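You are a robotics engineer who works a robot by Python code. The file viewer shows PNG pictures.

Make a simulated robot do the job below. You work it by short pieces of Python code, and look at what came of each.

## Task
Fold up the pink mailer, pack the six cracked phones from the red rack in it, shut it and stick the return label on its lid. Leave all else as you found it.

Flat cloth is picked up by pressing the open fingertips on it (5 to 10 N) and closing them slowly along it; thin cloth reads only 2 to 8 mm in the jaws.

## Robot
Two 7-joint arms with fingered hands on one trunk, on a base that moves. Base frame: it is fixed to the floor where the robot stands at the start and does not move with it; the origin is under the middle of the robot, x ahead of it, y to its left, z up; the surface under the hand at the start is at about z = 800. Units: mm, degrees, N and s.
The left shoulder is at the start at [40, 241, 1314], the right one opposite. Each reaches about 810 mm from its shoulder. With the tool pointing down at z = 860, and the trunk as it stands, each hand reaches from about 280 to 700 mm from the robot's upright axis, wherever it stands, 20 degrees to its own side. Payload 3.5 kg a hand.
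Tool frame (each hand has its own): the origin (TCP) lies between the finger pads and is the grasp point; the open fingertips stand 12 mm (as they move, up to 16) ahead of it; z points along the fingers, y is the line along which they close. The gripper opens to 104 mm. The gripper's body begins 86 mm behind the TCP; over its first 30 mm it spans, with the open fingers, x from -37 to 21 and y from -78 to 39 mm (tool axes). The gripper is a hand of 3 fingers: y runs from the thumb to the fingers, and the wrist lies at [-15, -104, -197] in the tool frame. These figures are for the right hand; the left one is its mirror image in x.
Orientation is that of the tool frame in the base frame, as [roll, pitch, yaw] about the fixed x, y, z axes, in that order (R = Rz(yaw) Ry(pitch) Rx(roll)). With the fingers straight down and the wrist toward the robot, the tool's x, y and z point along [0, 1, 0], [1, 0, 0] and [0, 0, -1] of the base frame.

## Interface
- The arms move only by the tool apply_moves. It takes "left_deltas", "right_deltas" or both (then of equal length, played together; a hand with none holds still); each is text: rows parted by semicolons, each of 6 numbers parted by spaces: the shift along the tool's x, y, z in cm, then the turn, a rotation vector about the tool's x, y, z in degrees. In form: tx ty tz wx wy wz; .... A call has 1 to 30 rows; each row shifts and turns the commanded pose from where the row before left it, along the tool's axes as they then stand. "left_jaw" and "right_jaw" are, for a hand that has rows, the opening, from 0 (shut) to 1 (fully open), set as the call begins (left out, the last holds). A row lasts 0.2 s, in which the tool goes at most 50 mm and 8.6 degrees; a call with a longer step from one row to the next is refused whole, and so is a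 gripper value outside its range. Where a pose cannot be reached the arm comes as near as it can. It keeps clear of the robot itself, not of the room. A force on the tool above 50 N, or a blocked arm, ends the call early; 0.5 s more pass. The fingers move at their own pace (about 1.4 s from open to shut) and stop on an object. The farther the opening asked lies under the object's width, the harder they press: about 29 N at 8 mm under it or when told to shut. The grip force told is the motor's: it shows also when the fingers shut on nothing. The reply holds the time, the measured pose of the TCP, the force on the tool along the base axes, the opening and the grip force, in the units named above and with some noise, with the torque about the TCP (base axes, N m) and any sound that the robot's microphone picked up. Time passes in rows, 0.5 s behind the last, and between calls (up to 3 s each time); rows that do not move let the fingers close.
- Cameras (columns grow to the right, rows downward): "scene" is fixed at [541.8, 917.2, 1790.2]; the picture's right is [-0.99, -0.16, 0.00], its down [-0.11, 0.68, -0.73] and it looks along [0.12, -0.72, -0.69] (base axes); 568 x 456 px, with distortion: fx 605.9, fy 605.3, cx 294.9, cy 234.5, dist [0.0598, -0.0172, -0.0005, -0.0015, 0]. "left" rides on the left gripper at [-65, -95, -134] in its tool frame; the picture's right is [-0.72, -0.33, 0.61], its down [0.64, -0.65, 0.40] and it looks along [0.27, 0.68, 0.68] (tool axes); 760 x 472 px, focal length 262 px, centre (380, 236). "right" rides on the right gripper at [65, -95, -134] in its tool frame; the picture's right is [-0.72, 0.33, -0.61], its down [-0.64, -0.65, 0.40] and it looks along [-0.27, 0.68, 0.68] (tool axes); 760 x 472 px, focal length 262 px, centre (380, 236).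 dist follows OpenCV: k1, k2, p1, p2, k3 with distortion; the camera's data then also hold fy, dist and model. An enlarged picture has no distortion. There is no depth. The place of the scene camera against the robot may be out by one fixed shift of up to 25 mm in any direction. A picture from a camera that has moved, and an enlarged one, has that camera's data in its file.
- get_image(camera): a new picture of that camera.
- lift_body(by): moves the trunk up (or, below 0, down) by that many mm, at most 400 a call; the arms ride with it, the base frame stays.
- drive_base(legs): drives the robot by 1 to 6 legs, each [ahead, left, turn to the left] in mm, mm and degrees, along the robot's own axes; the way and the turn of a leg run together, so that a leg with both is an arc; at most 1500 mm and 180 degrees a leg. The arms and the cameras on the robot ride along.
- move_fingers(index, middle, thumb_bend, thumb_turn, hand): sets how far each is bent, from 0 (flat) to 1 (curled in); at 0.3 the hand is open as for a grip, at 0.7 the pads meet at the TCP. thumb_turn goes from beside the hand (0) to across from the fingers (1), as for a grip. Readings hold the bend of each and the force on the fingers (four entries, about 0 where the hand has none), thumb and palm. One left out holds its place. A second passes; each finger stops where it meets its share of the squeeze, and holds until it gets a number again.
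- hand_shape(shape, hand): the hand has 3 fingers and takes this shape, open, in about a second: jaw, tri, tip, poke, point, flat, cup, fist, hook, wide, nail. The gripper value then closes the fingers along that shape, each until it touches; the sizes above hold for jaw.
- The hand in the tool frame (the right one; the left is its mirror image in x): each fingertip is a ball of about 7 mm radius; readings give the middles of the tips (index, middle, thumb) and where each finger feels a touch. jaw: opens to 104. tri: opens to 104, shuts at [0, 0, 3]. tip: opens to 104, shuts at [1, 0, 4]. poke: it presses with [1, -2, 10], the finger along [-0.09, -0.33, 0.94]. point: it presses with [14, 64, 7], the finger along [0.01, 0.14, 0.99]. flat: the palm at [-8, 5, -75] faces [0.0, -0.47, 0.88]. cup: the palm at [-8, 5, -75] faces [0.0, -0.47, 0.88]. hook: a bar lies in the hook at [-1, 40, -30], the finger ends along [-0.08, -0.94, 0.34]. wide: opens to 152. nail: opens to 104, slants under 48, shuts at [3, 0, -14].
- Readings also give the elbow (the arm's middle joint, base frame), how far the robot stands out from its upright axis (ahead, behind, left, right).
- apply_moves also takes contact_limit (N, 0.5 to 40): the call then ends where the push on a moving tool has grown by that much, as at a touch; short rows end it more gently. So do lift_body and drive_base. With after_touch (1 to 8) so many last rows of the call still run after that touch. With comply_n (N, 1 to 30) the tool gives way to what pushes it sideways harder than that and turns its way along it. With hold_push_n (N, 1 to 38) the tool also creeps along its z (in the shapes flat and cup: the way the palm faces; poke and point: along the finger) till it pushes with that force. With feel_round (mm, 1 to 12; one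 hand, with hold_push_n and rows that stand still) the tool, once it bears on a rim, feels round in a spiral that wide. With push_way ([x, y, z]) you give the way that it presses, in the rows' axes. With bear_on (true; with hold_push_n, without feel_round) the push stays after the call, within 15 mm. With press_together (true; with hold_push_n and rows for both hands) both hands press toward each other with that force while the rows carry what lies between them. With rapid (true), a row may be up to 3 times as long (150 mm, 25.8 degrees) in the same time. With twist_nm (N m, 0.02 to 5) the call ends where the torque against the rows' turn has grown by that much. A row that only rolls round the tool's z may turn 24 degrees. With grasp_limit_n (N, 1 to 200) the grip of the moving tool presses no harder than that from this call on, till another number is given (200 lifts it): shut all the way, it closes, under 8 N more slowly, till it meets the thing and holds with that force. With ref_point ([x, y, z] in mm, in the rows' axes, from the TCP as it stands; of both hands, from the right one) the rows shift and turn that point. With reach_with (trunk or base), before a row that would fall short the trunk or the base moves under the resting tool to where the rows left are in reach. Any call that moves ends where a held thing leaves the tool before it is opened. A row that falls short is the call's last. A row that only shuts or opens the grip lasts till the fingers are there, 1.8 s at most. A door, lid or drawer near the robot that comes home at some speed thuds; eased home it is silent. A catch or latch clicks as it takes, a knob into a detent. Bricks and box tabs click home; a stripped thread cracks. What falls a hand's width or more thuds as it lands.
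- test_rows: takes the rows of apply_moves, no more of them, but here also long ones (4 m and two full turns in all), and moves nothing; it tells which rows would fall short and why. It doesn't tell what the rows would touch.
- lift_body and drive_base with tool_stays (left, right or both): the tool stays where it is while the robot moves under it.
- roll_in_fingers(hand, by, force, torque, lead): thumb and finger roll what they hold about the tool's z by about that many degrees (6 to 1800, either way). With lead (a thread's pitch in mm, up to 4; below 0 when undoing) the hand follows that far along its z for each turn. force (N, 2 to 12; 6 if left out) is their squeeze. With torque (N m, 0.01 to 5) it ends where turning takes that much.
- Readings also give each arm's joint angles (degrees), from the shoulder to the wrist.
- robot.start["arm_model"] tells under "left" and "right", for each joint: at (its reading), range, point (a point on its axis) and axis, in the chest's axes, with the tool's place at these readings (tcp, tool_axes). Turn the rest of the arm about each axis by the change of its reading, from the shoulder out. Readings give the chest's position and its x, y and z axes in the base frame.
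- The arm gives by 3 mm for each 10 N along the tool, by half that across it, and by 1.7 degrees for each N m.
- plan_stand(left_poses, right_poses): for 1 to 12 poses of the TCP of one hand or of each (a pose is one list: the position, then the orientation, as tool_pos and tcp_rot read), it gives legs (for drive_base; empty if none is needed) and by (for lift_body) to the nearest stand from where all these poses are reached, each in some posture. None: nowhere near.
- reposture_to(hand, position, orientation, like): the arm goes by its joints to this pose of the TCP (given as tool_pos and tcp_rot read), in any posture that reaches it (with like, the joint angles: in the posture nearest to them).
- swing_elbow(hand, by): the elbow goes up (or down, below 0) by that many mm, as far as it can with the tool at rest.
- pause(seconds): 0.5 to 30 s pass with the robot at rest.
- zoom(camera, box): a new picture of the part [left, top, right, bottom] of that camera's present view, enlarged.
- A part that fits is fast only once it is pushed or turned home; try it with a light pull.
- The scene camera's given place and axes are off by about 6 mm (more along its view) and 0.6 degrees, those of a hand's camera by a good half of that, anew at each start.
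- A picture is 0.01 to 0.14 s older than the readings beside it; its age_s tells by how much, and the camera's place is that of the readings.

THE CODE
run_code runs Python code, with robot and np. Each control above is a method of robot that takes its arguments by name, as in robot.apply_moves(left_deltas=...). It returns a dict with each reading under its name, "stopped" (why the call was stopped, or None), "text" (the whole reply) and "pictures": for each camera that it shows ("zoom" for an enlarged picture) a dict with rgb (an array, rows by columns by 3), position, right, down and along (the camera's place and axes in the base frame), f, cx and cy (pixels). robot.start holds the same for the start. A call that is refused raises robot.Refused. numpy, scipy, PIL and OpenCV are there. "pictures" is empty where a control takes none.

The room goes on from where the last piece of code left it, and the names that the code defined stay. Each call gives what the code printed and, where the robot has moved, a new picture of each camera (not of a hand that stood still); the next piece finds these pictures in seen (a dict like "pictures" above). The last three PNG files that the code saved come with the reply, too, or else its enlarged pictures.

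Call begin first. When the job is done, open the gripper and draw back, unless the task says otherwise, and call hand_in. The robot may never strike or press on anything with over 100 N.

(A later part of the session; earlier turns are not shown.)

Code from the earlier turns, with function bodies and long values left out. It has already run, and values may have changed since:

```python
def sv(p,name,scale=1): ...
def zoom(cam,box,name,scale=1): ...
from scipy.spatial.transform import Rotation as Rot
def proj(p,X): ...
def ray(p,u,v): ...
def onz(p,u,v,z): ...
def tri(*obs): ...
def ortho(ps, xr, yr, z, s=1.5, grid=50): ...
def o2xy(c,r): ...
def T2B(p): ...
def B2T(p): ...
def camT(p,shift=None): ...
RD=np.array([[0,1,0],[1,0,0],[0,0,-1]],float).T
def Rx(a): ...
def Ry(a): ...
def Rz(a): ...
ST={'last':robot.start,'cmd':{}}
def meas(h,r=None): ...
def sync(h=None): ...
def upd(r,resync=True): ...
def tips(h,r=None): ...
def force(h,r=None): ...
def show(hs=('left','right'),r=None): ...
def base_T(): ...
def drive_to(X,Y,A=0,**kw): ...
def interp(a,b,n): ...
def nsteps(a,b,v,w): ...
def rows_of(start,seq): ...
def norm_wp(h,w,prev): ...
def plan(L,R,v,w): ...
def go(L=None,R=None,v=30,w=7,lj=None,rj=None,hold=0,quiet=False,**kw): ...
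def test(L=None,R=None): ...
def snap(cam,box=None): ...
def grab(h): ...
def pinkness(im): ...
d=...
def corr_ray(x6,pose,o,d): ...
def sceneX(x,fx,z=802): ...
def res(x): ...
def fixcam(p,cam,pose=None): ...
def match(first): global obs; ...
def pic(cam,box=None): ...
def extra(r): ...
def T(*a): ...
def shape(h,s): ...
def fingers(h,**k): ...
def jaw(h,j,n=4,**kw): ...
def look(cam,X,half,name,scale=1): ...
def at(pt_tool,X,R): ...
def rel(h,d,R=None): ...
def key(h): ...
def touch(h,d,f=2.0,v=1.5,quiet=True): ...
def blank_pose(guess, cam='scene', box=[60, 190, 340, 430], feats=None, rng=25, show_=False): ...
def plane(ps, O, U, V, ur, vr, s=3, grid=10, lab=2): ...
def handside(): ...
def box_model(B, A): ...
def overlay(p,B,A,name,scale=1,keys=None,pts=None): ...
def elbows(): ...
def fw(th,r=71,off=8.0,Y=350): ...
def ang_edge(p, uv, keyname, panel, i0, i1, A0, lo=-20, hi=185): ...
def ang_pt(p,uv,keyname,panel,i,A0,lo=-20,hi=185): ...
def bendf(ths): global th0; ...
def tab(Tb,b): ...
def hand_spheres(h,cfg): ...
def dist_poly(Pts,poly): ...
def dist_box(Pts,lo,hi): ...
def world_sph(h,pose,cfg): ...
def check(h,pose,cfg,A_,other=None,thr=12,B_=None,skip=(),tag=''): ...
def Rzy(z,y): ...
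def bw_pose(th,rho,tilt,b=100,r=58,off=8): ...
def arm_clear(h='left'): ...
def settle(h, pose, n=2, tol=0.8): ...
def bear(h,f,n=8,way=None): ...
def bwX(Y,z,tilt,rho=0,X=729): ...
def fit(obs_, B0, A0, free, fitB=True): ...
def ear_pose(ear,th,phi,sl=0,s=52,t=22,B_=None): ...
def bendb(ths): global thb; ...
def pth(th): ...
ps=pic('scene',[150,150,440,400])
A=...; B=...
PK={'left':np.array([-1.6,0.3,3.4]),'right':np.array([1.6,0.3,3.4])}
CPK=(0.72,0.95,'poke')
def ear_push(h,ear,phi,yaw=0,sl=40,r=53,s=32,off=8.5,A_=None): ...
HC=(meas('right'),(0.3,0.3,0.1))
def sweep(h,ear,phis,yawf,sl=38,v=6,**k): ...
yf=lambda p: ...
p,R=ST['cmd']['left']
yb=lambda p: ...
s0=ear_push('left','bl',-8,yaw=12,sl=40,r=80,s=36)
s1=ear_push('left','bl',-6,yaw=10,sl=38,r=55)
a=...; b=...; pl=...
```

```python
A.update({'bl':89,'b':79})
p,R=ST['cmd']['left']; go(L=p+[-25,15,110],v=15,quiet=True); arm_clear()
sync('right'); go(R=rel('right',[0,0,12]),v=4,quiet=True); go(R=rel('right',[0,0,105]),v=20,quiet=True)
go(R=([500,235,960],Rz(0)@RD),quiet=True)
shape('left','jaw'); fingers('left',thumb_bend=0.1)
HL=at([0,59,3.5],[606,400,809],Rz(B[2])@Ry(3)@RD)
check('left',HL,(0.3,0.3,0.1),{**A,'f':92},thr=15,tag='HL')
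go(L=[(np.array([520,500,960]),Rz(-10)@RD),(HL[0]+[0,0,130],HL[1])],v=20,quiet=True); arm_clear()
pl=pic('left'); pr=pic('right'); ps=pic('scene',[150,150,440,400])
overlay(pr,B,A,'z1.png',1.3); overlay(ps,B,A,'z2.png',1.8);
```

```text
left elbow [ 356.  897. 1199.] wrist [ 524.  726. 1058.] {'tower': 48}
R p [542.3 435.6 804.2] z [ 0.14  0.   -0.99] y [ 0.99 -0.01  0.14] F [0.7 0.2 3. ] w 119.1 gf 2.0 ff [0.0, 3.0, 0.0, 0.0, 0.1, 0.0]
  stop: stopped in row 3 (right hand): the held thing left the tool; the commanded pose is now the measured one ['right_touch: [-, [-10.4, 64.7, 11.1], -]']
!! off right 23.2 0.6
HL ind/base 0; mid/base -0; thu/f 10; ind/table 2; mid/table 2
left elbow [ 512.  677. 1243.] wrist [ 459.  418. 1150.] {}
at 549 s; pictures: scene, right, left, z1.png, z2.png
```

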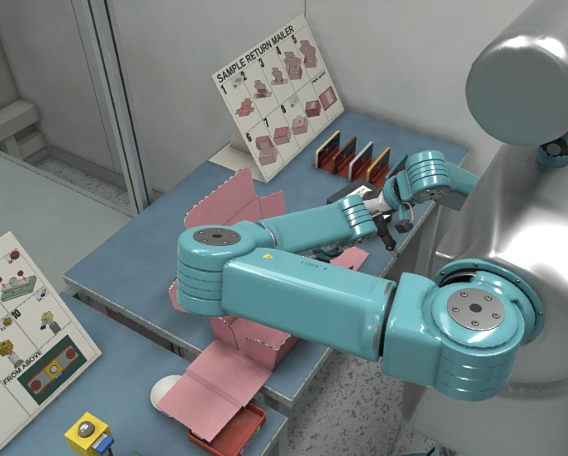

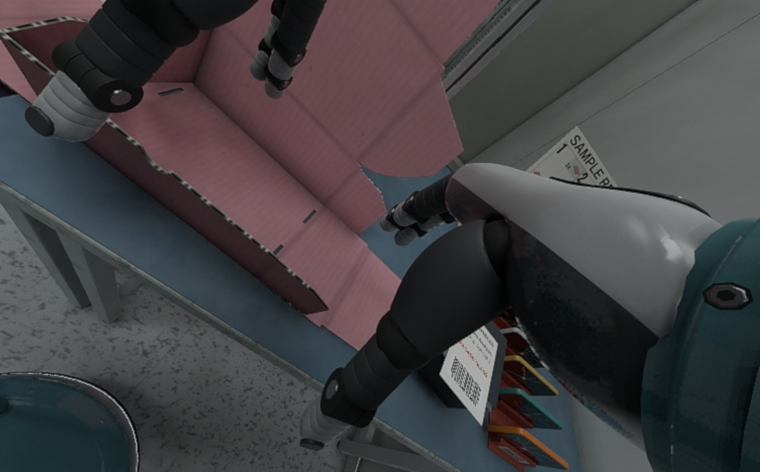

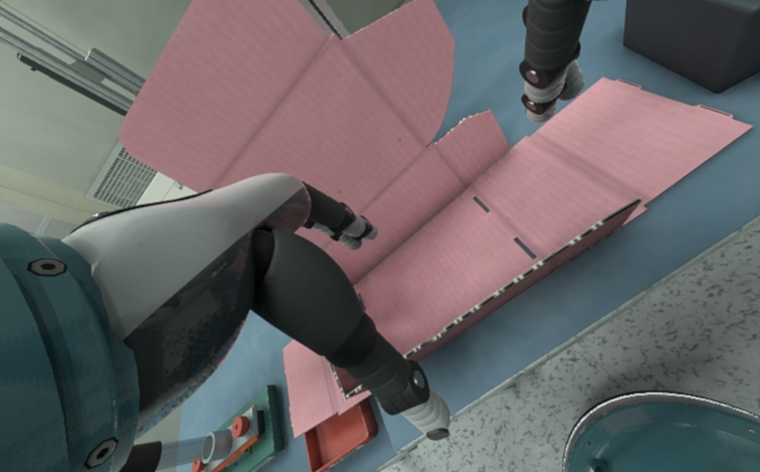

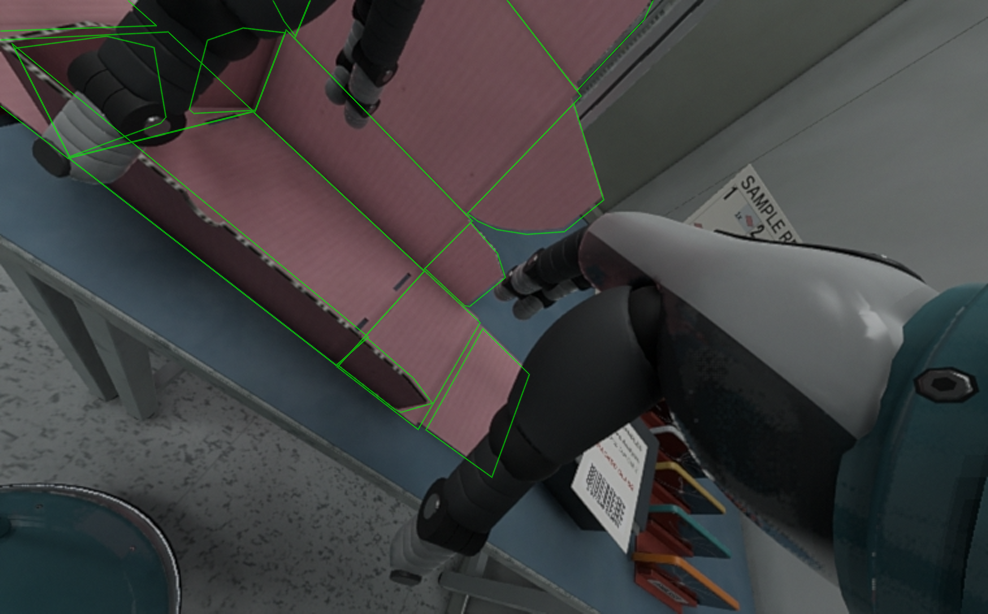

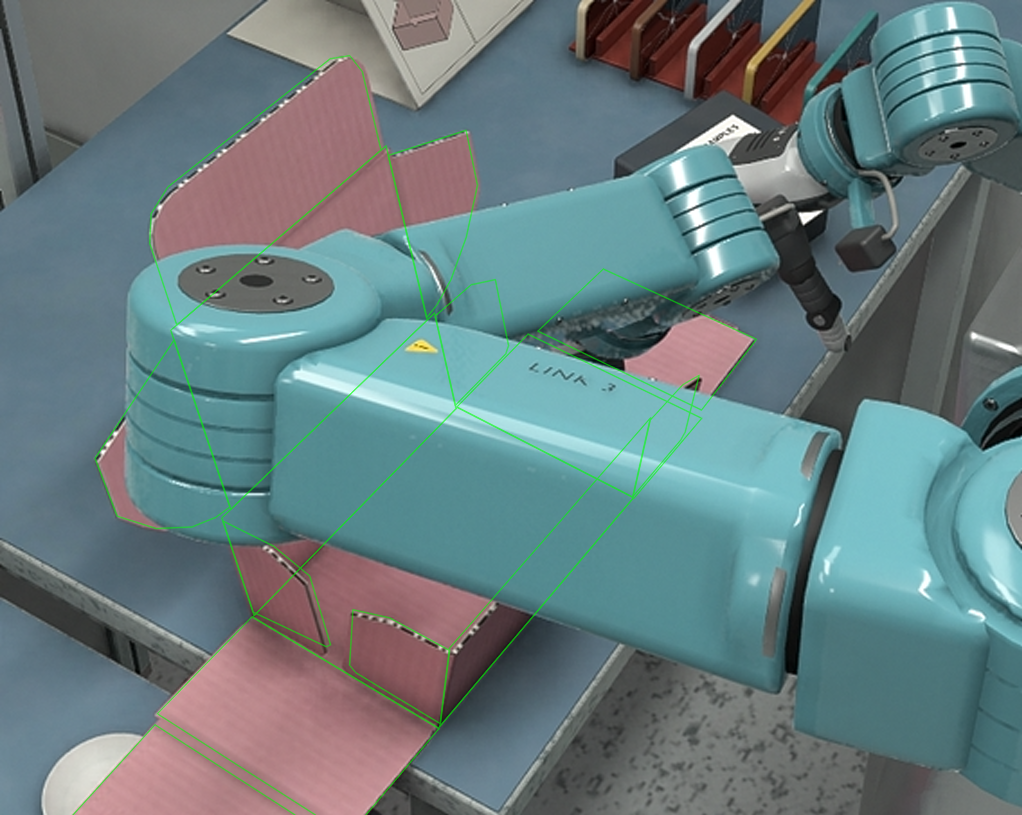

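```python
A['f']=83
go(L=(HL[0]+[0,0,10],HL[1]),v=20,quiet=True); touch('left',[0,0,-18]); bear('left',11); show('left')
HC=(meas('left'),(0.3,0.3,0.1))
shape('right','poke')
yb=lambda p: float(np.interp(p,[0,60,126],[10,6,6]))
for ph in (-22,0,45,90,125):
    ps_=ear_push('right','fr',ph,yaw=yf(ph),sl=38); check('right',ps_,CPK,{**A,'fr':ph},HC,thr=14,tag='fr %d w%s'%(ph,(ps_[0]+ps_[1]@[-15,-104,-197]).round(0)))
for ph in (-6,45,90,126):
    ps_=ear_push('right','br',ph,yaw=yb(ph),sl=38); check('right',ps_,CPK,{**A,'fr':88,'br':ph},HC,thr=14,tag='br %d w%s'%(ph,(ps_[0]+ps_[1]@[-15,-104,-197]).round(0)))
s0=ear_push('right','fr',-22,yaw=30,sl=38)
go(R=(s0[0]+[0,0,95],s0[1]),v=15,quiet=True); arm_clear('right')
go(R=s0,v=12,quiet=True); settle('right',s0); arm_clear('right')
sweep('right','fr',list(range(-15,46,10)),yf)
sweep('right','fr',list(range(50,91,10)),yf); arm_clear('right')
sweep('right','fr',[98,106,114,120,125],yf)
a=overlay(pic('right'),B,{**A,'fr':125},None,1)
sweep('right','fr',[115,105,95,85,75,65],yf)
b=overlay(pic('right'),B,{**A,'fr':88},None,1); sv(np.vstack([a,b]),'z1.png')
```

```text
L p [548.3 401.9 818.7] z [-0.06  0.01 -1.  ] y [ 1.   -0.04 -0.06] F [ 0.5 -0.4  0.6] w 115.2 gf 0.3 ff [0.0, 0.0, 0.1, 0.1, 0.5, 0.0]
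  stop: stopped in row 8 (left hand): the force on the tool changed by as much as was asked; the commanded pose now lies on the row's line, as far along as the tool got ['left_touch: [-, -, [-8.9, -25.4, -63.4]]']
L p [549.9 401.4 817.3] z [-0.04  0.   -1.  ] y [ 1.   -0.04 -0.04] F [-2.3  0.5 10.2] w 111.6 gf 5.6 ff [0.0, 10.7, 0.0, 0.0, 0.3, 0.0]
  stop: None ['left_still pressing with: 11', 'left_touch: [-, [9.2, 60.5, 11.0], [-8.8, -24.3, -65.8]]']
fr -22 w[322. 173. 940.] ind/fr -6; mid/fr 14
fr 0 w[340. 165. 942.] ind/fr -6
fr 45 w[405. 134. 947.] ind/fr -2
fr 90 w[479. 124. 950.] ind/fr -0
fr 125 w[491. 147. 949.] ind/fr 2; thu/fr 10
br -6 w[553. 103. 940.] ind/br 3; mid/br 12; thu/br 11; wri/disp 2
br 45 w[517. 106. 949.] ind/br 3; thu/br 13; wri/disp 11
br 90 w[500. 140. 953.] ind/br 1
br 126 w[506. 172. 952.] thu/fr -4; ind/br -1
R p [507.2 255.6 952.7] z [ 0.01 -0.   -1.  ] y [ 1.   -0.    0.01] F [ 0.4 -0.3 -0.6] w 0.0 gf 0.1 ff [0.0, 0.0, 0.0, 0.0, 0.0, 0.1]
  stop: stopped in row 1 (left hand): the held thing left the tool; the commanded pose is now the measured one ['left_still pressing with: 11', 'left_touch: [-, [9.2, 61.2, 11.0], -]', 'right hand out of reach, approached as far as the arm can: row 1 (row 1: joint 4 at its end (1 is at the shoulder); short by 3.0 mm and 6.0 degrees)']
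right elbow [281.  42. 993.] wrist [ 401.  242. 1149.] {}
right elbow [  75.   70. 1018.] wrist [321. 174. 939.] {}
fr 45 [-0.1 -1.1  0.8] [1.1, 0.1, 0.1, 0.0, 0.0, 0.0] ['right_touch: [[5.0, 6.3, 12.0], -, -]']
fr 90 [-0.2 -1.2  0.6] [1.0, 0.0, 0.1, 0.1, 0.1, 0.0] ['right_touch: [[5.5, 1.3, 10.0], -, -]']
right elbow [ 299.  -57. 1068.] wrist [478. 125. 949.] {'disp': 39}
fr 125 [ 0.9 -0.6 -1. ] [1.1, 0.0, 0.0, 0.1, 0.0, 0.0] ['right_touch: [[4.6, 3.4, 11.1], -, -]']
fr 65 [ 0.   0.2 -0.3] [0.1, 0.1, 0.0, 0.0, 0.0, 0.0] []
at 575 s; pictures: scene, right, left, z1.png
```

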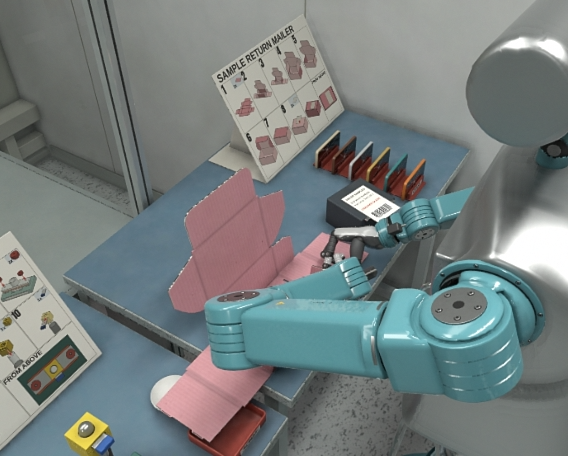

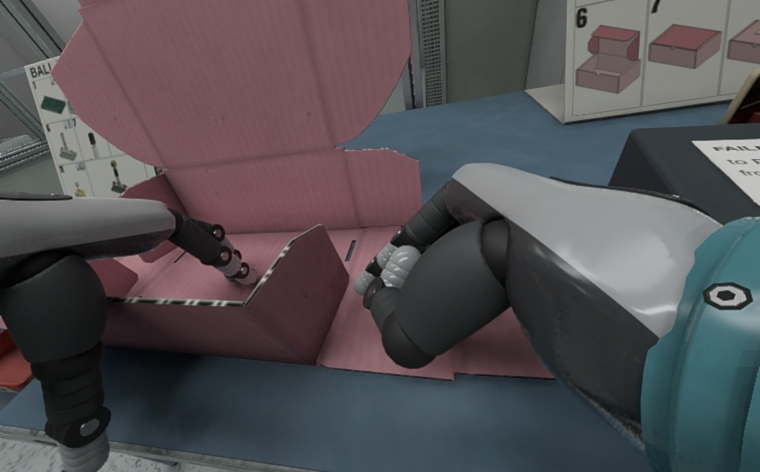

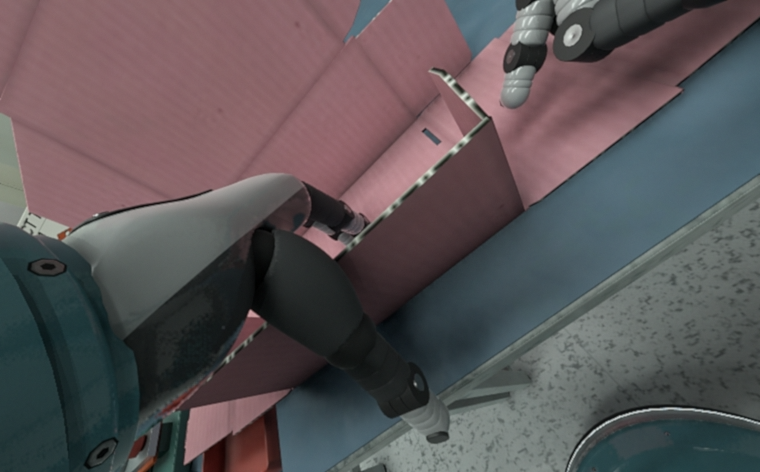

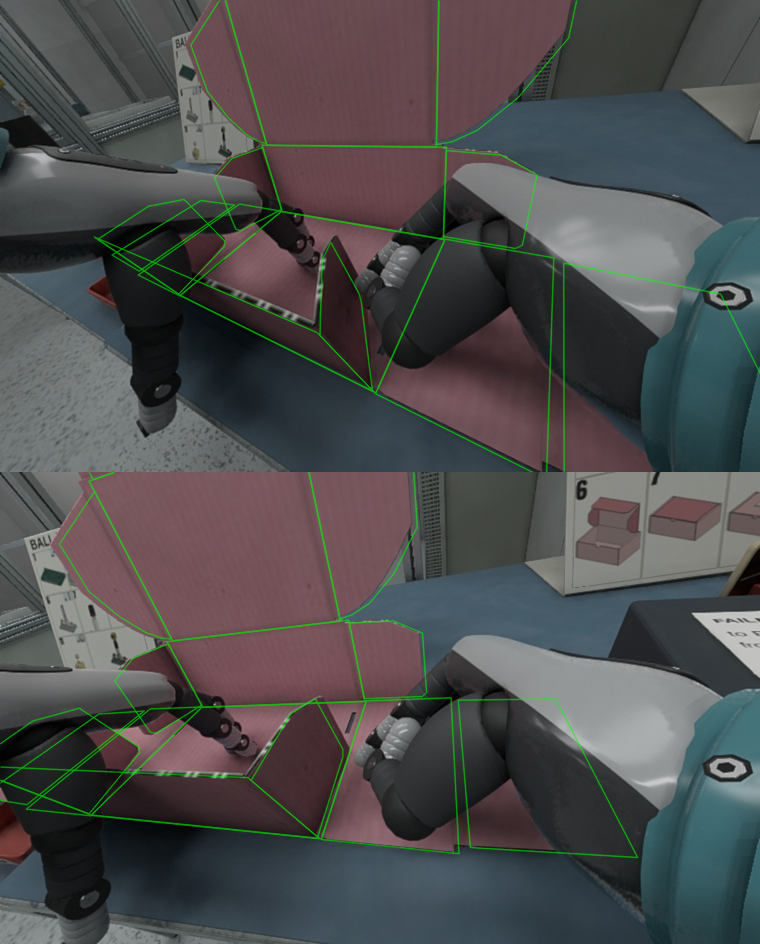

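```python
import re
class Halt(Exception): pass
def go(L=None,R=None,v=30,w=7,lj=None,rj=None,hold=0,quiet=False,holding=False,soft=False,**kw):
    seq=plan(L,R,v,w)
    for h in seq: seq[h]+= [seq[h][-1]]*hold
    N=len(next(iter(seq.values()))); i=0; tries=0
    while i<N:
        a={}
        for h in seq: a[h+'_deltas']=rows_of(ST['cmd'][h],seq[h][i:i+30])
        if lj is not None: a['left_jaw']=lj
        if rj is not None: a['right_jaw']=rj
        r=robot.apply_moves(**a,**kw); ST['last']=r
        special=any(k in kw for k in('hold_push_n','comply_n')); bad=None
        if r['stopped'] and 'held thing left' in r['stopped'] and not holding and tries<3:
            tries+=1; k=int(re.search(r'row (\d+)',r['stopped']).group(1)); sync(); i=min(i+max(k-1,0),N-1)
            for h in seq:
                n=nsteps(ST['cmd'][h],seq[h][i],45,8)
                if n>1: raise Halt('resume too far')
            continue
        for h in seq:
            ST['cmd'][h]=seq[h][min(i+29,N-1)]
            m=meas(h); ep=np.linalg.norm(m[0]-ST['cmd'][h][0]); er=np.degrees(Rot.from_matrix(m[1].T@ST['cmd'][h][1]).magnitude())
            if r['stopped'] or special: sync(h)
            elif ep>10 or er>6: sync(h); bad='off %s %.1f mm %.1f deg'%(h,ep,er)
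        if r['stopped']:
            expected=('contact_limit' in kw and 'changed by as much' in r['stopped']) or 'twist_nm' in kw
            if not expected and not soft: show(list(seq)); raise Halt(r['stopped'])
            break
        if bad:
            show(list(seq))
            if not soft: raise Halt(bad)
            break
        i+=30
    if not quiet: show(list(seq))
    elif r['stopped']: print('  (touch)' if 'changed by' in r['stopped'] else r['stopped'])
    return r
A['fr']=86
slb=lambda p: float(np.interp(p,[0,60,126],[48,46,42])); yb=lambda p: float(np.interp(p,[0,60,126],[14,6,0]))
S0_=ear_push('right','br',-8,yaw=14,sl=48,r=80,s=36); S1_=ear_push('right','br',-6,yaw=14,sl=48,r=56)
for ps_,ph in [((np.array([640,222,840]),S0_[1]),0),(S0_,0),(S1_,0)]+[(ear_push('right','br',ph,yaw=yb(ph),sl=slb(ph)),ph) for ph in (20,45,90,110,126)]:
    check('right',ps_,CPK,{**A,'br':ph},HC,thr=25,tag='br %d w%s'%(ph,(ps_[0]+ps_[1]@[-15,-104,-197]).round(0)))
print(S0_[0],meas('right')[0])
```

```text
br 0 w[500. 115. 976.] 
br 0 w[555. 107. 970.] ind/br 18; thu/br 19; pal/disp 22; wri/disp 24
br 0 w[550. 131. 968.] ind/br 9; mid/br 13; thu/br 4
br 20 w[531. 126. 970.] ind/br 3; mid/br 15; thu/br 8
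br 45 w[518. 126. 972.] ind/br 2; mid/br 22; thu/br 11
br 90 w[509. 146. 970.] thu/fr 18; ind/br -0; thu/br 22
br 110 w[514. 159. 967.] thu/fr 5; ind/br -1; mid/br 22
br 126 w[523. 168. 963.] thu/fr -2; ind/b 24; mid/b 13; ind/br -2; mid/br 10; ind/dr 23
[695.63 214.44 834.06] [570.79 267.66 837.4 ]
at 575 s; pictures: none, as the robot has not moved
```

```python
def sweep2(h,ear,phis,yawf,slf,v=6,**k):
    r=go(**{key(h):[ear_push(h,ear,p,yaw=yawf(p),sl=slf(p),**k) for p in phis]},v=v,w=4,hold=2,quiet=True)
    print(ear,phis[-1],force(h).round(1),ST['last'][h+'_finger forces'],[l for l in extra(r) if l.startswith(h)]); return r
go(R=[(np.array([590,228,845]),S0_[1]),(np.array([650,213,840]),S0_[1]),S0_],v=10,quiet=True); settle('right',S0_); arm_clear('right')
go(R=S1_,v=5)
sweep2('right','br',[0,10,20,30,40],yb,slb)
sweep2('right','br',list(range(50,91,10)),yb,slb)
sweep2('right','br',[98,106,114,120,126],yb,slb)
a=overlay(pic('right'),B,{**A,'br':126},None,1)
sweep2('right','br',[115,105,95,85,75,65],yb,slb)
go(R=rel('right',[-25,-25,20]),v=10,quiet=True)
pr=pic('right'); b=overlay(pr,B,{**A,'br':88},None,1); sv(np.vstack([a,b]),'z1.png')
```

```text
right elbow [ 321.  -24. 1054.] wrist [556. 107. 970.] {'disp': 40}
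R p [690.2 237.  831. ] z [ 0.19  0.64 -0.74] y [ 0.96 -0.28 -0.  ] F [-0.7  0.8 -0.1] w 0.0 gf 0.1 ff [0.1, 0.1, 0.0, 0.0, 0.1, 0.0]
  stop: None ['left_still pressing with: 11', 'left_touch: [-, [9.2, 60.6, 10.6], -]']
br 40 [ 0.7 -0.5 -0.9] [1.2, 0.0, 0.0, 0.1, 0.0, 0.0] ['right_touch: [[3.8, -6.2, 4.4], -, -]']
br 90 [-0.3 -1.   0.7] [1.0, 0.0, 0.0, 0.0, 0.0, 0.1] ['right_touch: [[5.1, 0.6, 10.4], -, -]']
br 126 [-0.6 -1.1  1. ] [1.0, 0.1, 0.1, 0.0, 0.4, 0.0] ['right_touch: [[6.3, -9.1, 6.8], -, [4.1, -40.1, -37.9]]']
br 65 [ 0.5  0.  -0.3] [0.0, 0.0, 0.0, 0.0, 0.0, 0.1] []
at 594 s; pictures: scene, right, z1.png
```

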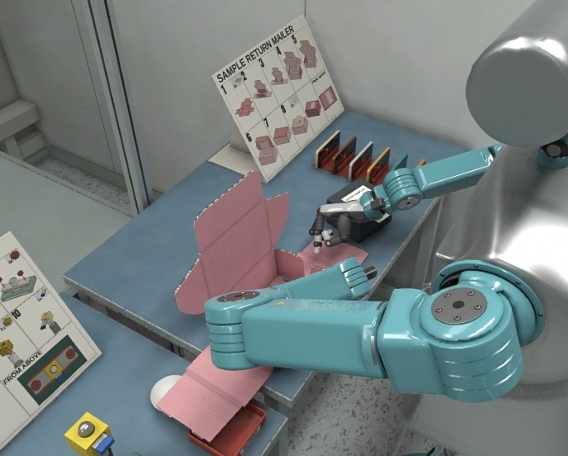

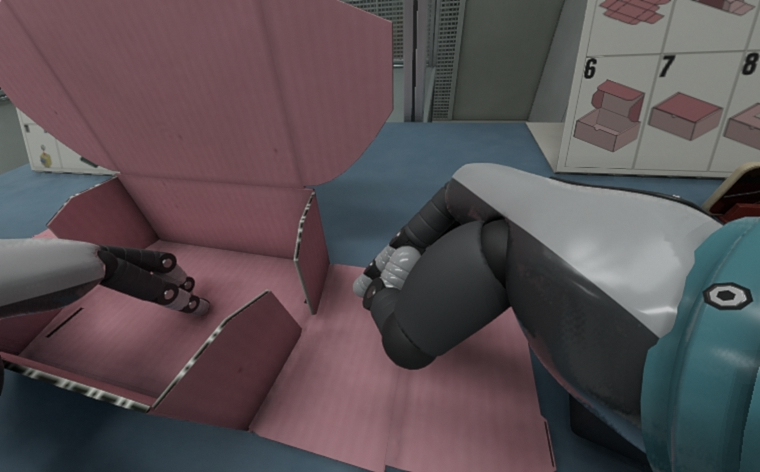

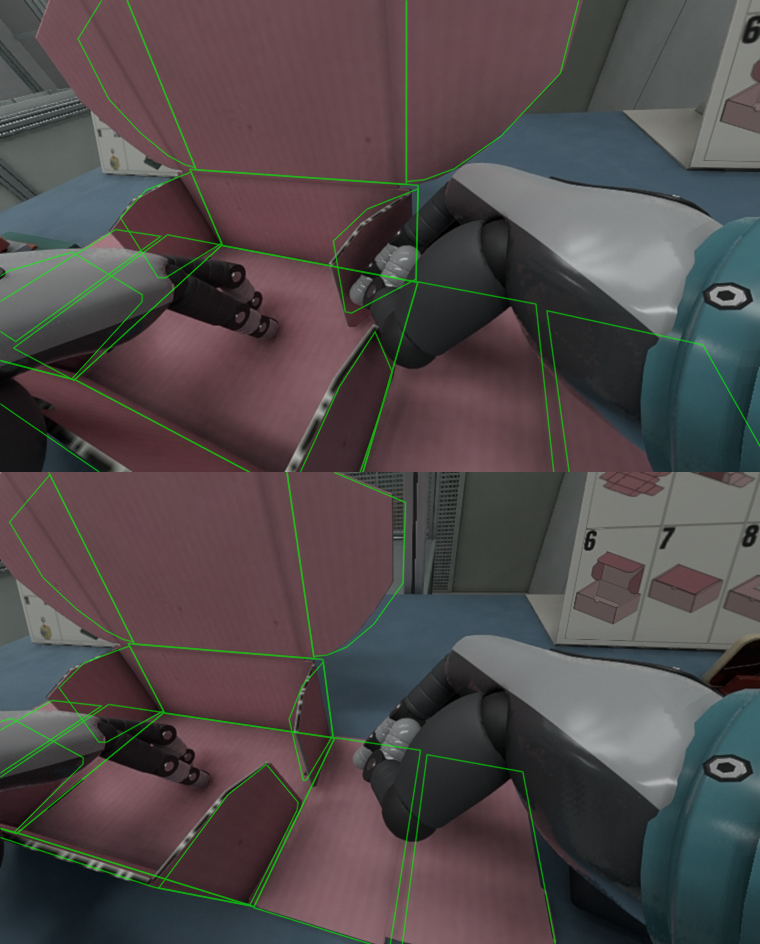

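```python
ps=pic('scene',[150,150,440,400]); sv(ps,'z1.png',1.8)
B,A=fit([(pr,1,297,261,'br',3),(pr,1,313,314,'br',2),(pr,1,268,291,'fr',3),(pr,1,301,328,'fr',2),(pr,1,152,408,'f',1),(pr,1,391,21,'dr',5),(pr,1,391,104,'dr',4),(pr,1,330,264,'base',1),(pr,1,250,431,'base',0),(pr,1,159,239,'base',2),(pr,1,47,226,'bl',3),(pr,1,120,172,'b',2)],B,{**A,'br':85},['b','lid','f','br','fr','bl'])
overlay(pr,B,A,'z2.png',1.4); overlay(ps,B,A,'z1.png',1.8);
```

```text
B [610.2 410.   -2.3] {'b': 85.1, 'lid': -2.1, 'f': 82.7, 'br': 78.3, 'fr': 81.0, 'bl': 84.4} res [1.4 1.2 0.5 0.9 1.  2.8 5.2 0.7 1.1 1.6 1.4 3.4]
at 594 s; pictures: z2.png, z1.png
```

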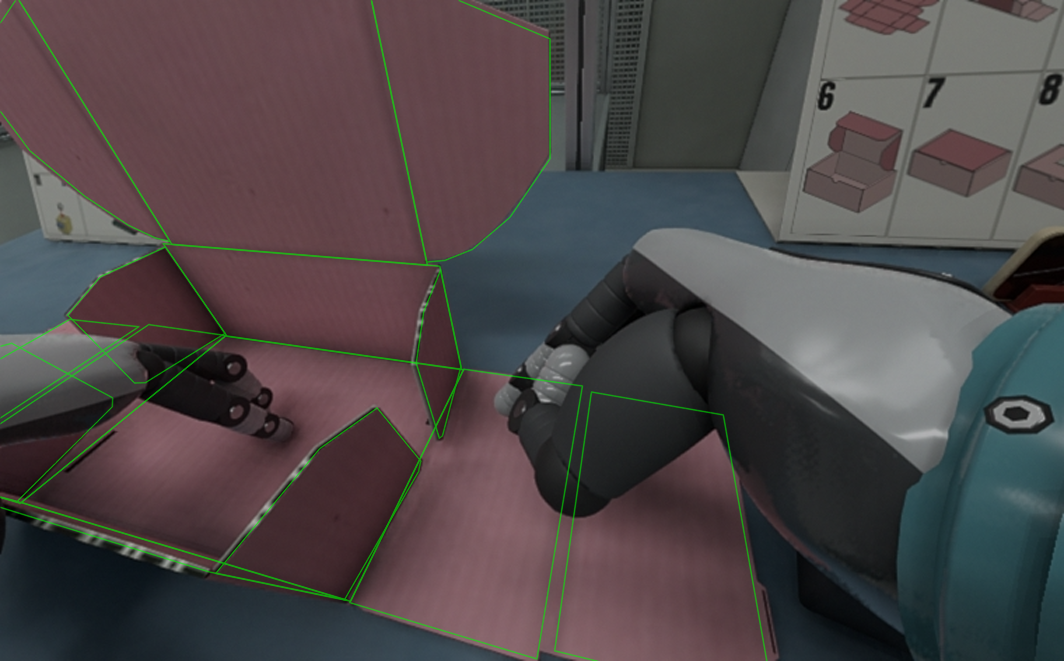

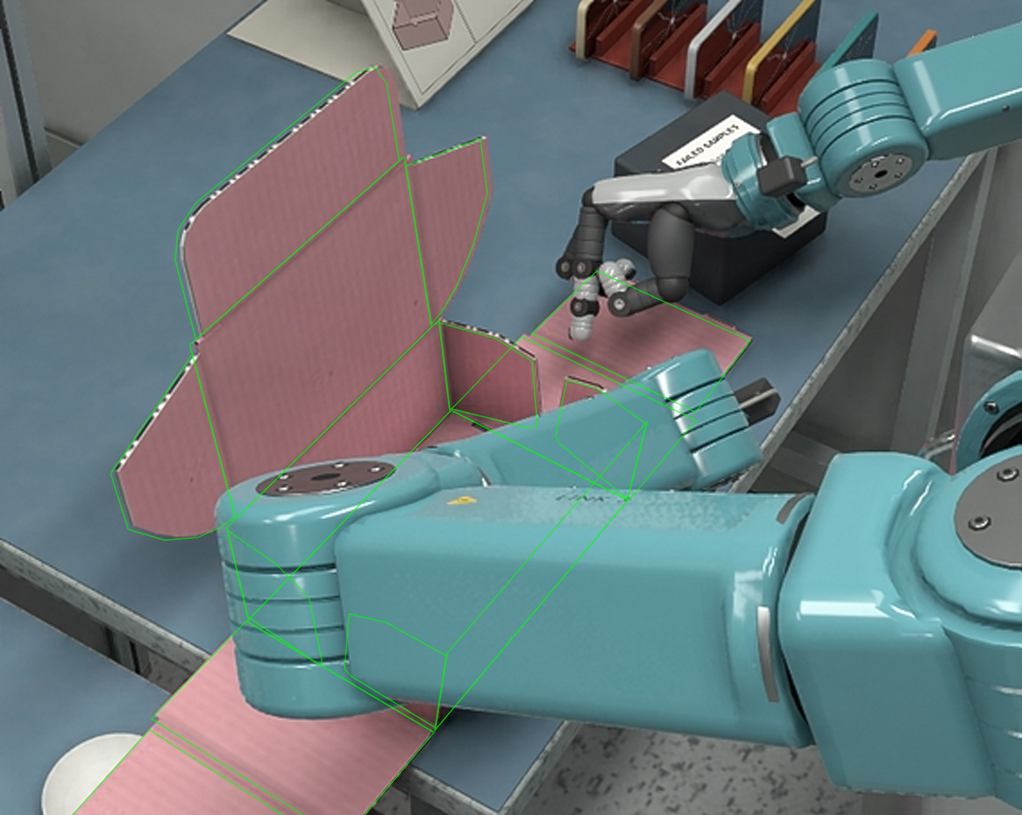

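```python
B=[609.0,406.5,-2.5]; A.update({'b':85,'lid':-1,'f':83,'br':80,'fr':85,'bl':88,'fl':87})
sweep2('right','br',[62,80,95,110,120,128,132],yb,slb)
sweep2('right','br',[115,100,85,65],yb,slb)
go(R=rel('right',[-25,-25,20]),v=10,quiet=True)
a=overlay(pic('right'),B,{**A,'br':87},None,1)
go(R=[rel('right',[-30,-15,50]),(np.array([450,180,930]),Rz(15)@Ry(-20)@RD)],v=15,quiet=True); arm_clear('right')
sync('left'); go(L=rel('left',[0,0,14]),v=4,quiet=True)
P,F=box_model(B,A); o,d,n,_=F['f']
G=at([0,0,3],o+d*52+F['f'][3]*(-30),Rzy(-d,n))
go(L=(G[0]+[0,0,0],G[1]),v=8,w=3,quiet=True); settle('left',G)
shape('left','jaw'); jaw('left',0.2,5); go(L=(None,None),lj=0.0,grasp_limit_n=10,hold=6)
sv(a,'z1.png')
```

```text
br 132 [-0.3 -0.3  0.2] [1.2, 0.1, 0.0, 0.0, 0.5, 0.1] ['right_touch: [[4.3, 2.0, 10.4], -, [4.4, -39.8, -37.9]]']
br 65 [-0.3 -0.1 -0.7] [0.0, 0.0, 0.0, 0.0, 0.1, 0.1] []
R p [484.5 190.8 920.6] z [ 0.25  0.26 -0.93] y [0.95 0.12 0.28] F [ 0.1 -0.4 -0.2] w 0.0 gf 0.1 ff [0.0, 0.0, 0.1, 0.0, 0.0, 0.0]
  stop: None ['left_still pressing with: 11', 'left_touch: [[-5.9, 56.4, 10.4], [8.3, 61.6, 10.1], -]', 'right hand out of reach, approached as far as the arm can: row 13 (row 13: joint 4 at its end (1 is at the shoulder); short by 11.0 mm and 3.0 degrees)']
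Traceback (most recent call last):
  File "code61", line 7, in <module>
    go(R=[rel('right',[-30,-15,50]),(np.array([450,180,930]),Rz(15)@Ry(-20)@RD)],v=15,quiet=True); arm_clear('right')
    ~~^^^^^^^^^^^^^^^^^^^^^^^^^^^^^^^^^^^^^^^^^^^^^^^^^^^^^^^^^^^^^^^^^^^^^^^^^^^^^^^^^^^^^^^^^^^
  File "code58", line 32, in go
    if not soft: raise Halt(bad)
                 ^^^^^^^^^^^^^^^
Halt: off right 37.3 mm 13.5 deg
at 607 s; pictures: scene, right
```

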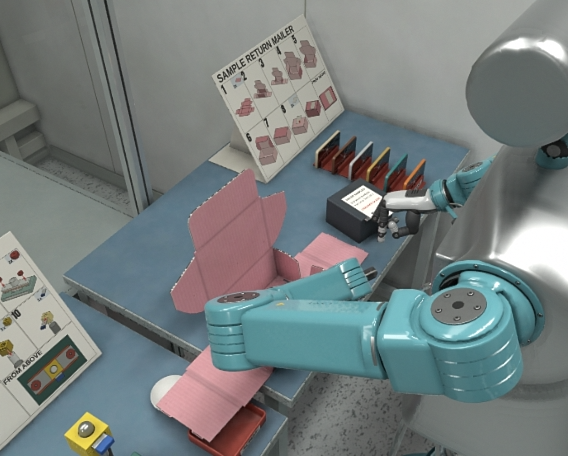

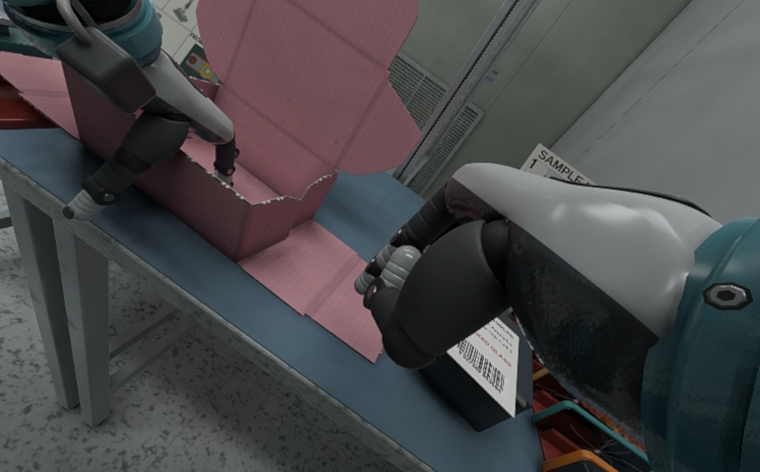

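```python
sv(a,'z1.png')
sync(); go(L=rel('left',[0,0,14]),v=4,quiet=True); go(L=rel('left',[0,0,90]),v=20,quiet=True)
drive_to(40,400,0); upd(robot.lift_body(by=30)); show(); elbows()
shape('left','jaw'); jaw('left',0.45,5)
P,F=box_model(B,A); o,d,n,_=F['f']
G=at([0,0,3],o+d*52+F['f'][3]*(-30),Rzy(-d,n))
go(L=[(G[0]+d*80,G[1])],v=20,quiet=True); settle('left',ST['cmd']['left'])
go(L=G,v=10,quiet=True)
jaw('left',0.15,4); go(L=(None,None),lj=0.0,grasp_limit_n=10,hold=6); arm_clear()
```

```text
base [ 45.66 400.68   0.65] None []
L p [428.6 401.7 942.2] z [-0.06  0.01 -1.  ] y [ 1.   -0.04 -0.06] F [ 0.1  0.4 -0.7] w 116.7 gf 0.0 ff [0.0, 0.1, 0.0, 0.0, 0.0, 0.0]
R p [365.4 191.4 950.6] z [ 0.24  0.26 -0.93] y [0.95 0.12 0.28] F [ 0.  -0.1 -0.2] w 0.0 gf 0.0 ff [0.0, 0.1, 0.0, 0.0, 0.0, 0.1]
elbows [ 296.  691. 1083.] [  18.  -79. 1124.]
L p [530.1 378.9 856.7] z [ 0.12 -0.   -0.99] y [ 0.99 -0.04  0.12] F [-0.8  0.3 -0.2] w 1.7 gf 10.0 ff [6.2, 1.9, 0.0, 0.0, 8.3, 0.1]
  stop: None ['left_touch: [[-4.9, 0.6, 2.9], [11.2, 0.0, 3.4], [-0.1, -2.2, 1.5]]']
left elbow [ 290.  655. 1078.] wrist [ 403.  399. 1039.] {}
at 624 s; pictures: scene, right, left, z1.png
```

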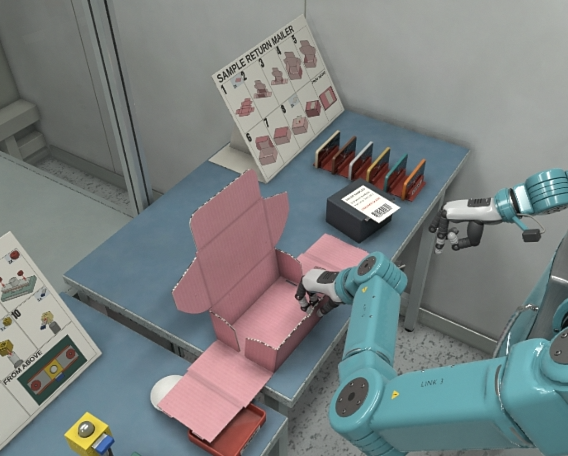

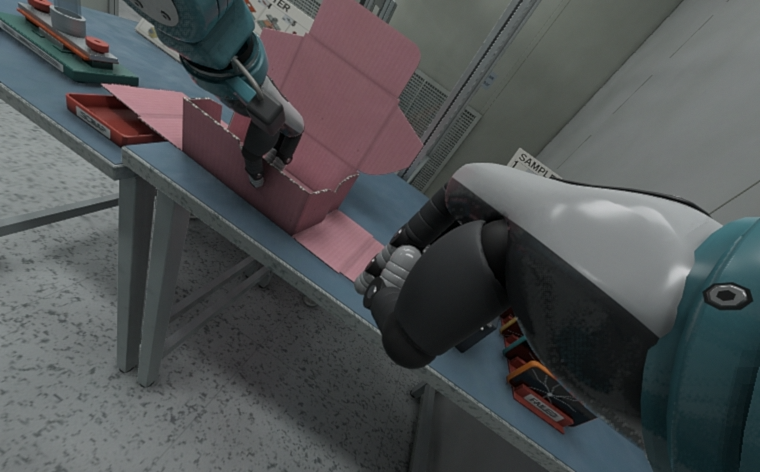

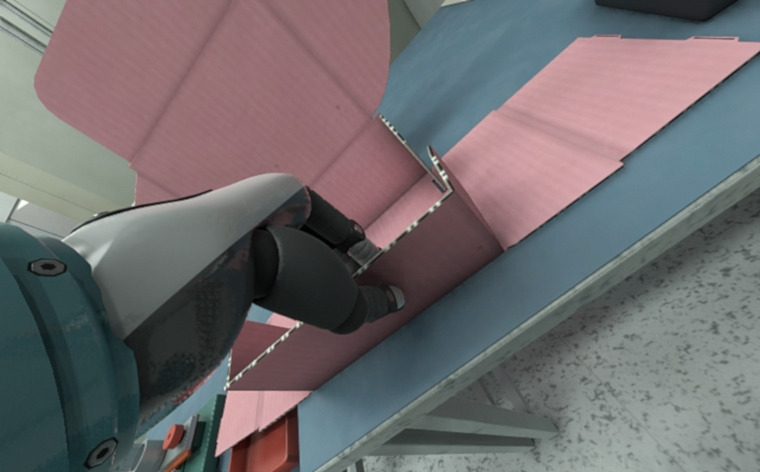

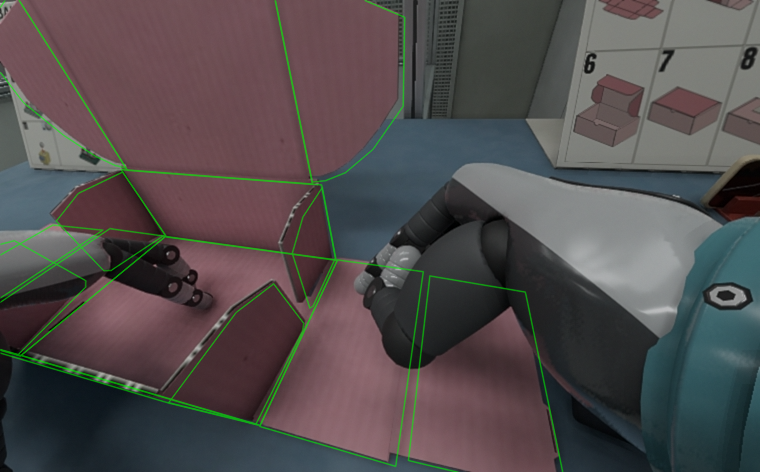

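```python
A['br']=90
def move_box(h,Bn,v=5,dz=0,**kw):
    global B
    p,R=ST['cmd'][h]; c0=np.array([B[0],B[1],0]); c1=np.array([Bn[0],Bn[1],0]); n=max(1,int(abs(Bn[2]-B[2])/5)+1); W=[]
    for t in np.arange(1,n+1)/n:
        Q=Rz((Bn[2]-B[2])*t); W.append((c0+(c1-c0)*t+Q@(p-c0)+[0,0,dz*t],Q@R))
    r=go(**{key(h):W},v=v,w=2,hold=2,holding=True,**kw); B=list(Bn); return r
move_box('left',[529,409,0])
go(L=(None,None),lj=0.35,hold=5,quiet=True); go(L=rel('left',[-5,0,70]),v=15,quiet=True)
pl=pic('left'); pr=pic('right'); ps=pic('scene',[150,170,440,420])
overlay(ps,B,A,'z1.png',1.8); overlay(pl,B,A,'z2.png',1.3);
```

```text
L p [451.4 379.2 854.9] z [ 0.13 -0.   -0.99] y [ 0.99 -0.    0.13] F [-0.9 -0.1  1. ] w 1.7 gf 10.1 ff [5.9, 2.4, 0.0, 0.0, 8.2, 0.0]
  stop: None ['left_touch: [[-5.0, 0.0, 4.2], [10.8, 0.8, 2.8], [0.2, -3.8, 1.5]]']
at 632 s; pictures: scene, left, z1.png, z2.png
```

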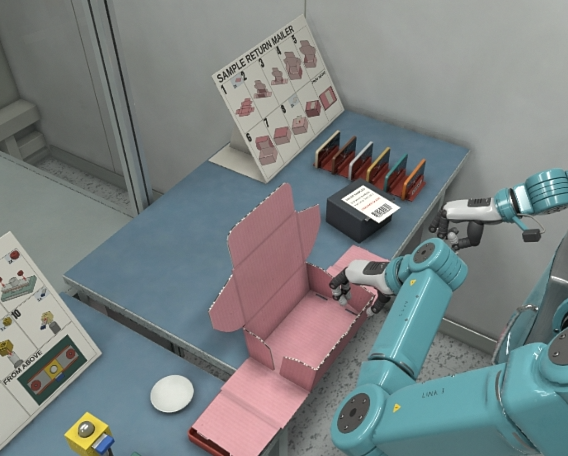

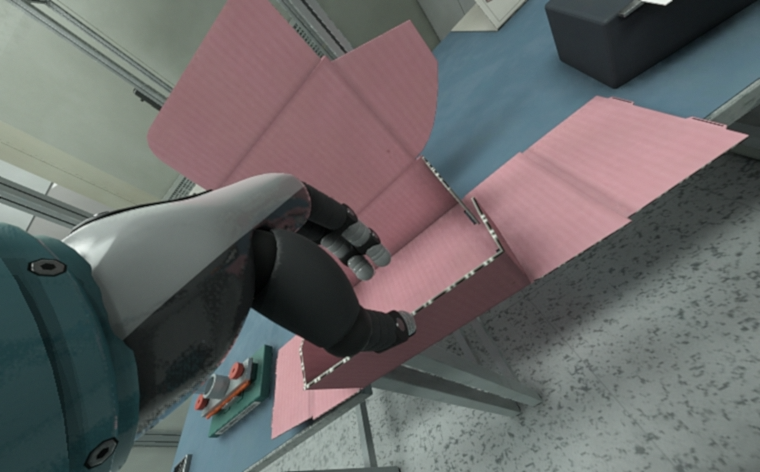

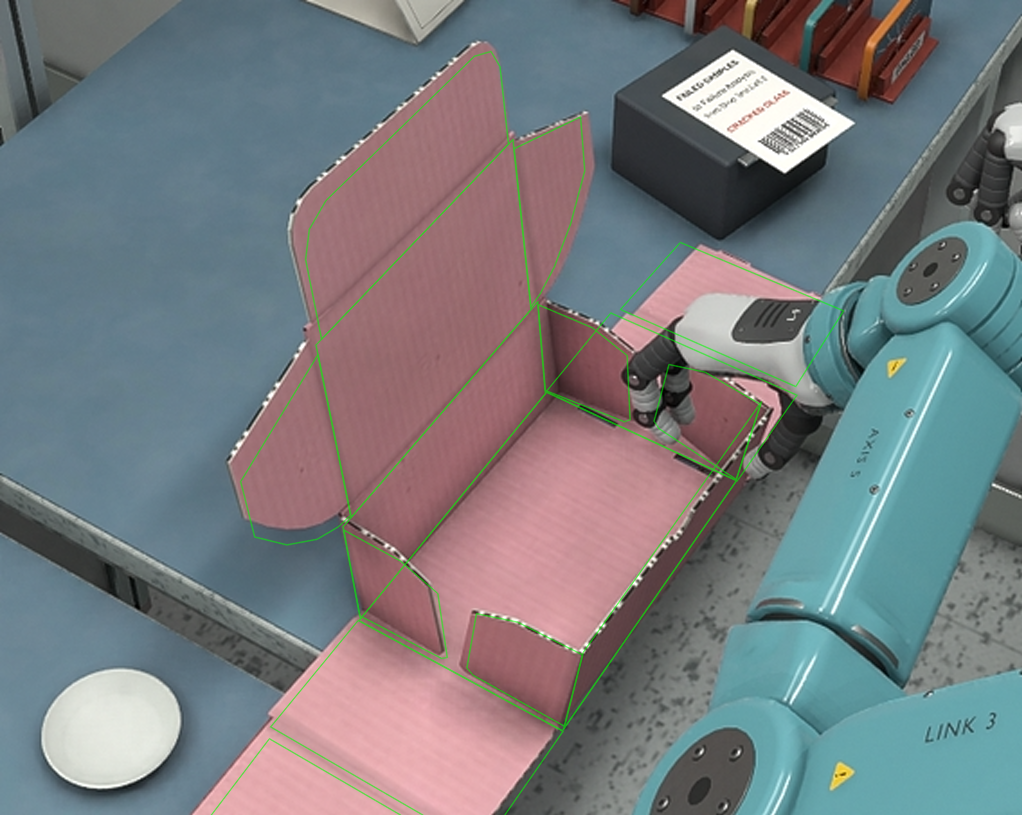

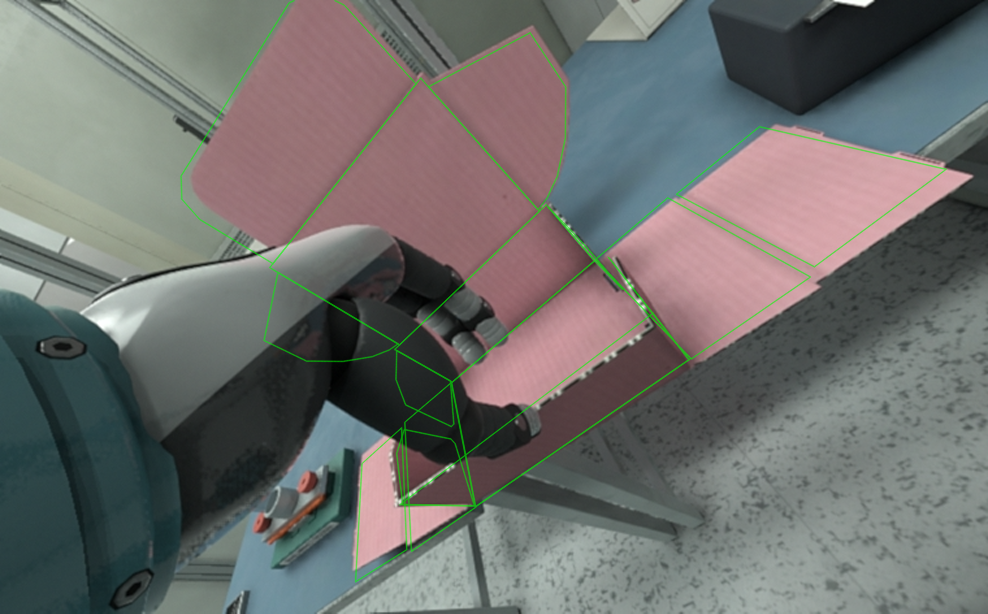

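```python
B,A=fit([(pl,1.3,972,176,'ir',1),(pl,1.3,774,125,'ir',2),(pl,1.3,822,286,'sr',1),(pl,1.3,691,363,'base',0),(pl,1.3,533,27,'dr',5),(pl,1.3,651,326,'f',1),(pl,1.3,399,503,'f',2),(pl,1.3,354,569,'il',1),(ps,1.8,702,246,'ir',2),(ps,1.8,586,113,'dr',5),(ps,1.8,229,461,'dl',5),(ps,1.8,358,614,'base',2),(ps,1.8,548,391,'base',1),(ps,1.8,583,652,'f',2),(ps,1.8,268,714,'sl',2),(ps,1.8,343,517,'b',2),(ps,1.8,474,612,'fl',3),(ps,1.8,432,585,'bl',3)],B,A,['b','lid','f','fl','bl'])
def peg(h,side,th,r=68,ov=11,sl=22,off=8.5,A_=None):
    P,F=box_model(B,{**A,'s'+side:th}); o,d,n,ex=F['s'+side]; sg=1 if side=='l' else -1
    R=Rz(B[2])@Rzy([np.cos(np.radians(sl)),0,-np.sin(np.radians(sl))],[0,0,-1])
    return at(PK[h],o+d*r-n*off+ex*(-71+ov),R)
HL=at([0,59,3.5],np.array([B[0],B[1],809])+Rz(B[2])@[-2,36,0],Rz(B[2])@Ry(3)@RD); HC=(HL,(0.3,0.3,0.1))
check('left',HL,(0.3,0.3,0.1),A,thr=15,tag='HL')
for th in (-3,0,20,45,70,88):
    ps_=peg('right','r',th,sl=15); check('right',ps_,CPK,{**A,'sr':max(th,0)},HC,thr=14,tag='peg %d w%s'%(th,(ps_[0]+ps_[1]@[-15,-104,-197]).round(0)))
r=test(R=[peg('right','r',th,sl=15) for th in (0,45,88)])
```

```text
B [528.5 407.6  -2.3] {'b': 84.4, 'lid': -3.6, 'f': 81.1, 'fl': 85.5, 'bl': 88.3} res [0.8 0.9 0.9 1.5 2.2 3.4 0.7 1.3 3.6 0.5 2.3 1.  5.2 2.3 1.9 1.3 0.7 0.6]
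HL ind/base 0; mid/base -0; thu/f -3; ind/table 2; mid/table 2
peg -3 w[296. 259. 942.] ind/sr 7; mid/sr 12; thu/sr 11
peg 0 w[296. 258. 945.] ind/sr 4; mid/sr 12
peg 20 w[296. 259. 969.] ind/sr 5; mid/sr 12; thu/sr 13
peg 45 w[296. 272. 996.] ind/sr 6; mid/sr 12; thu/sr 7; thu/ir 10
peg 70 w[ 297.  295. 1015.] mid/f 14; mid/fr 14; ind/sr 6; mid/sr 13; thu/sr 6; thu/ir 7
peg 88 w[ 298.  315. 1021.] ind/f 9; mid/f 0; thu/f 10; ind/fr 7; mid/fr 0; thu/fr 11; ind/sr 5; mid/sr 12; thu/sr 9; thu/ir 9
right hand would fall short: row 2, 3, 4 (row 2: the arm would meet the robot's body; short by 33.0 mm and 31.0 degrees; the last pose is in reach with the trunk moved by 50.0 mm; with reach_with the robot looks for a place from which the rows are in reach)
right fingertips at the last pose, as now bent (base frame): [[538.0, 98.0, 869.0], [500.0, 128.0, 886.0], [499.0, 112.0, 883.0]]
at 632 s; pictures: scene
```

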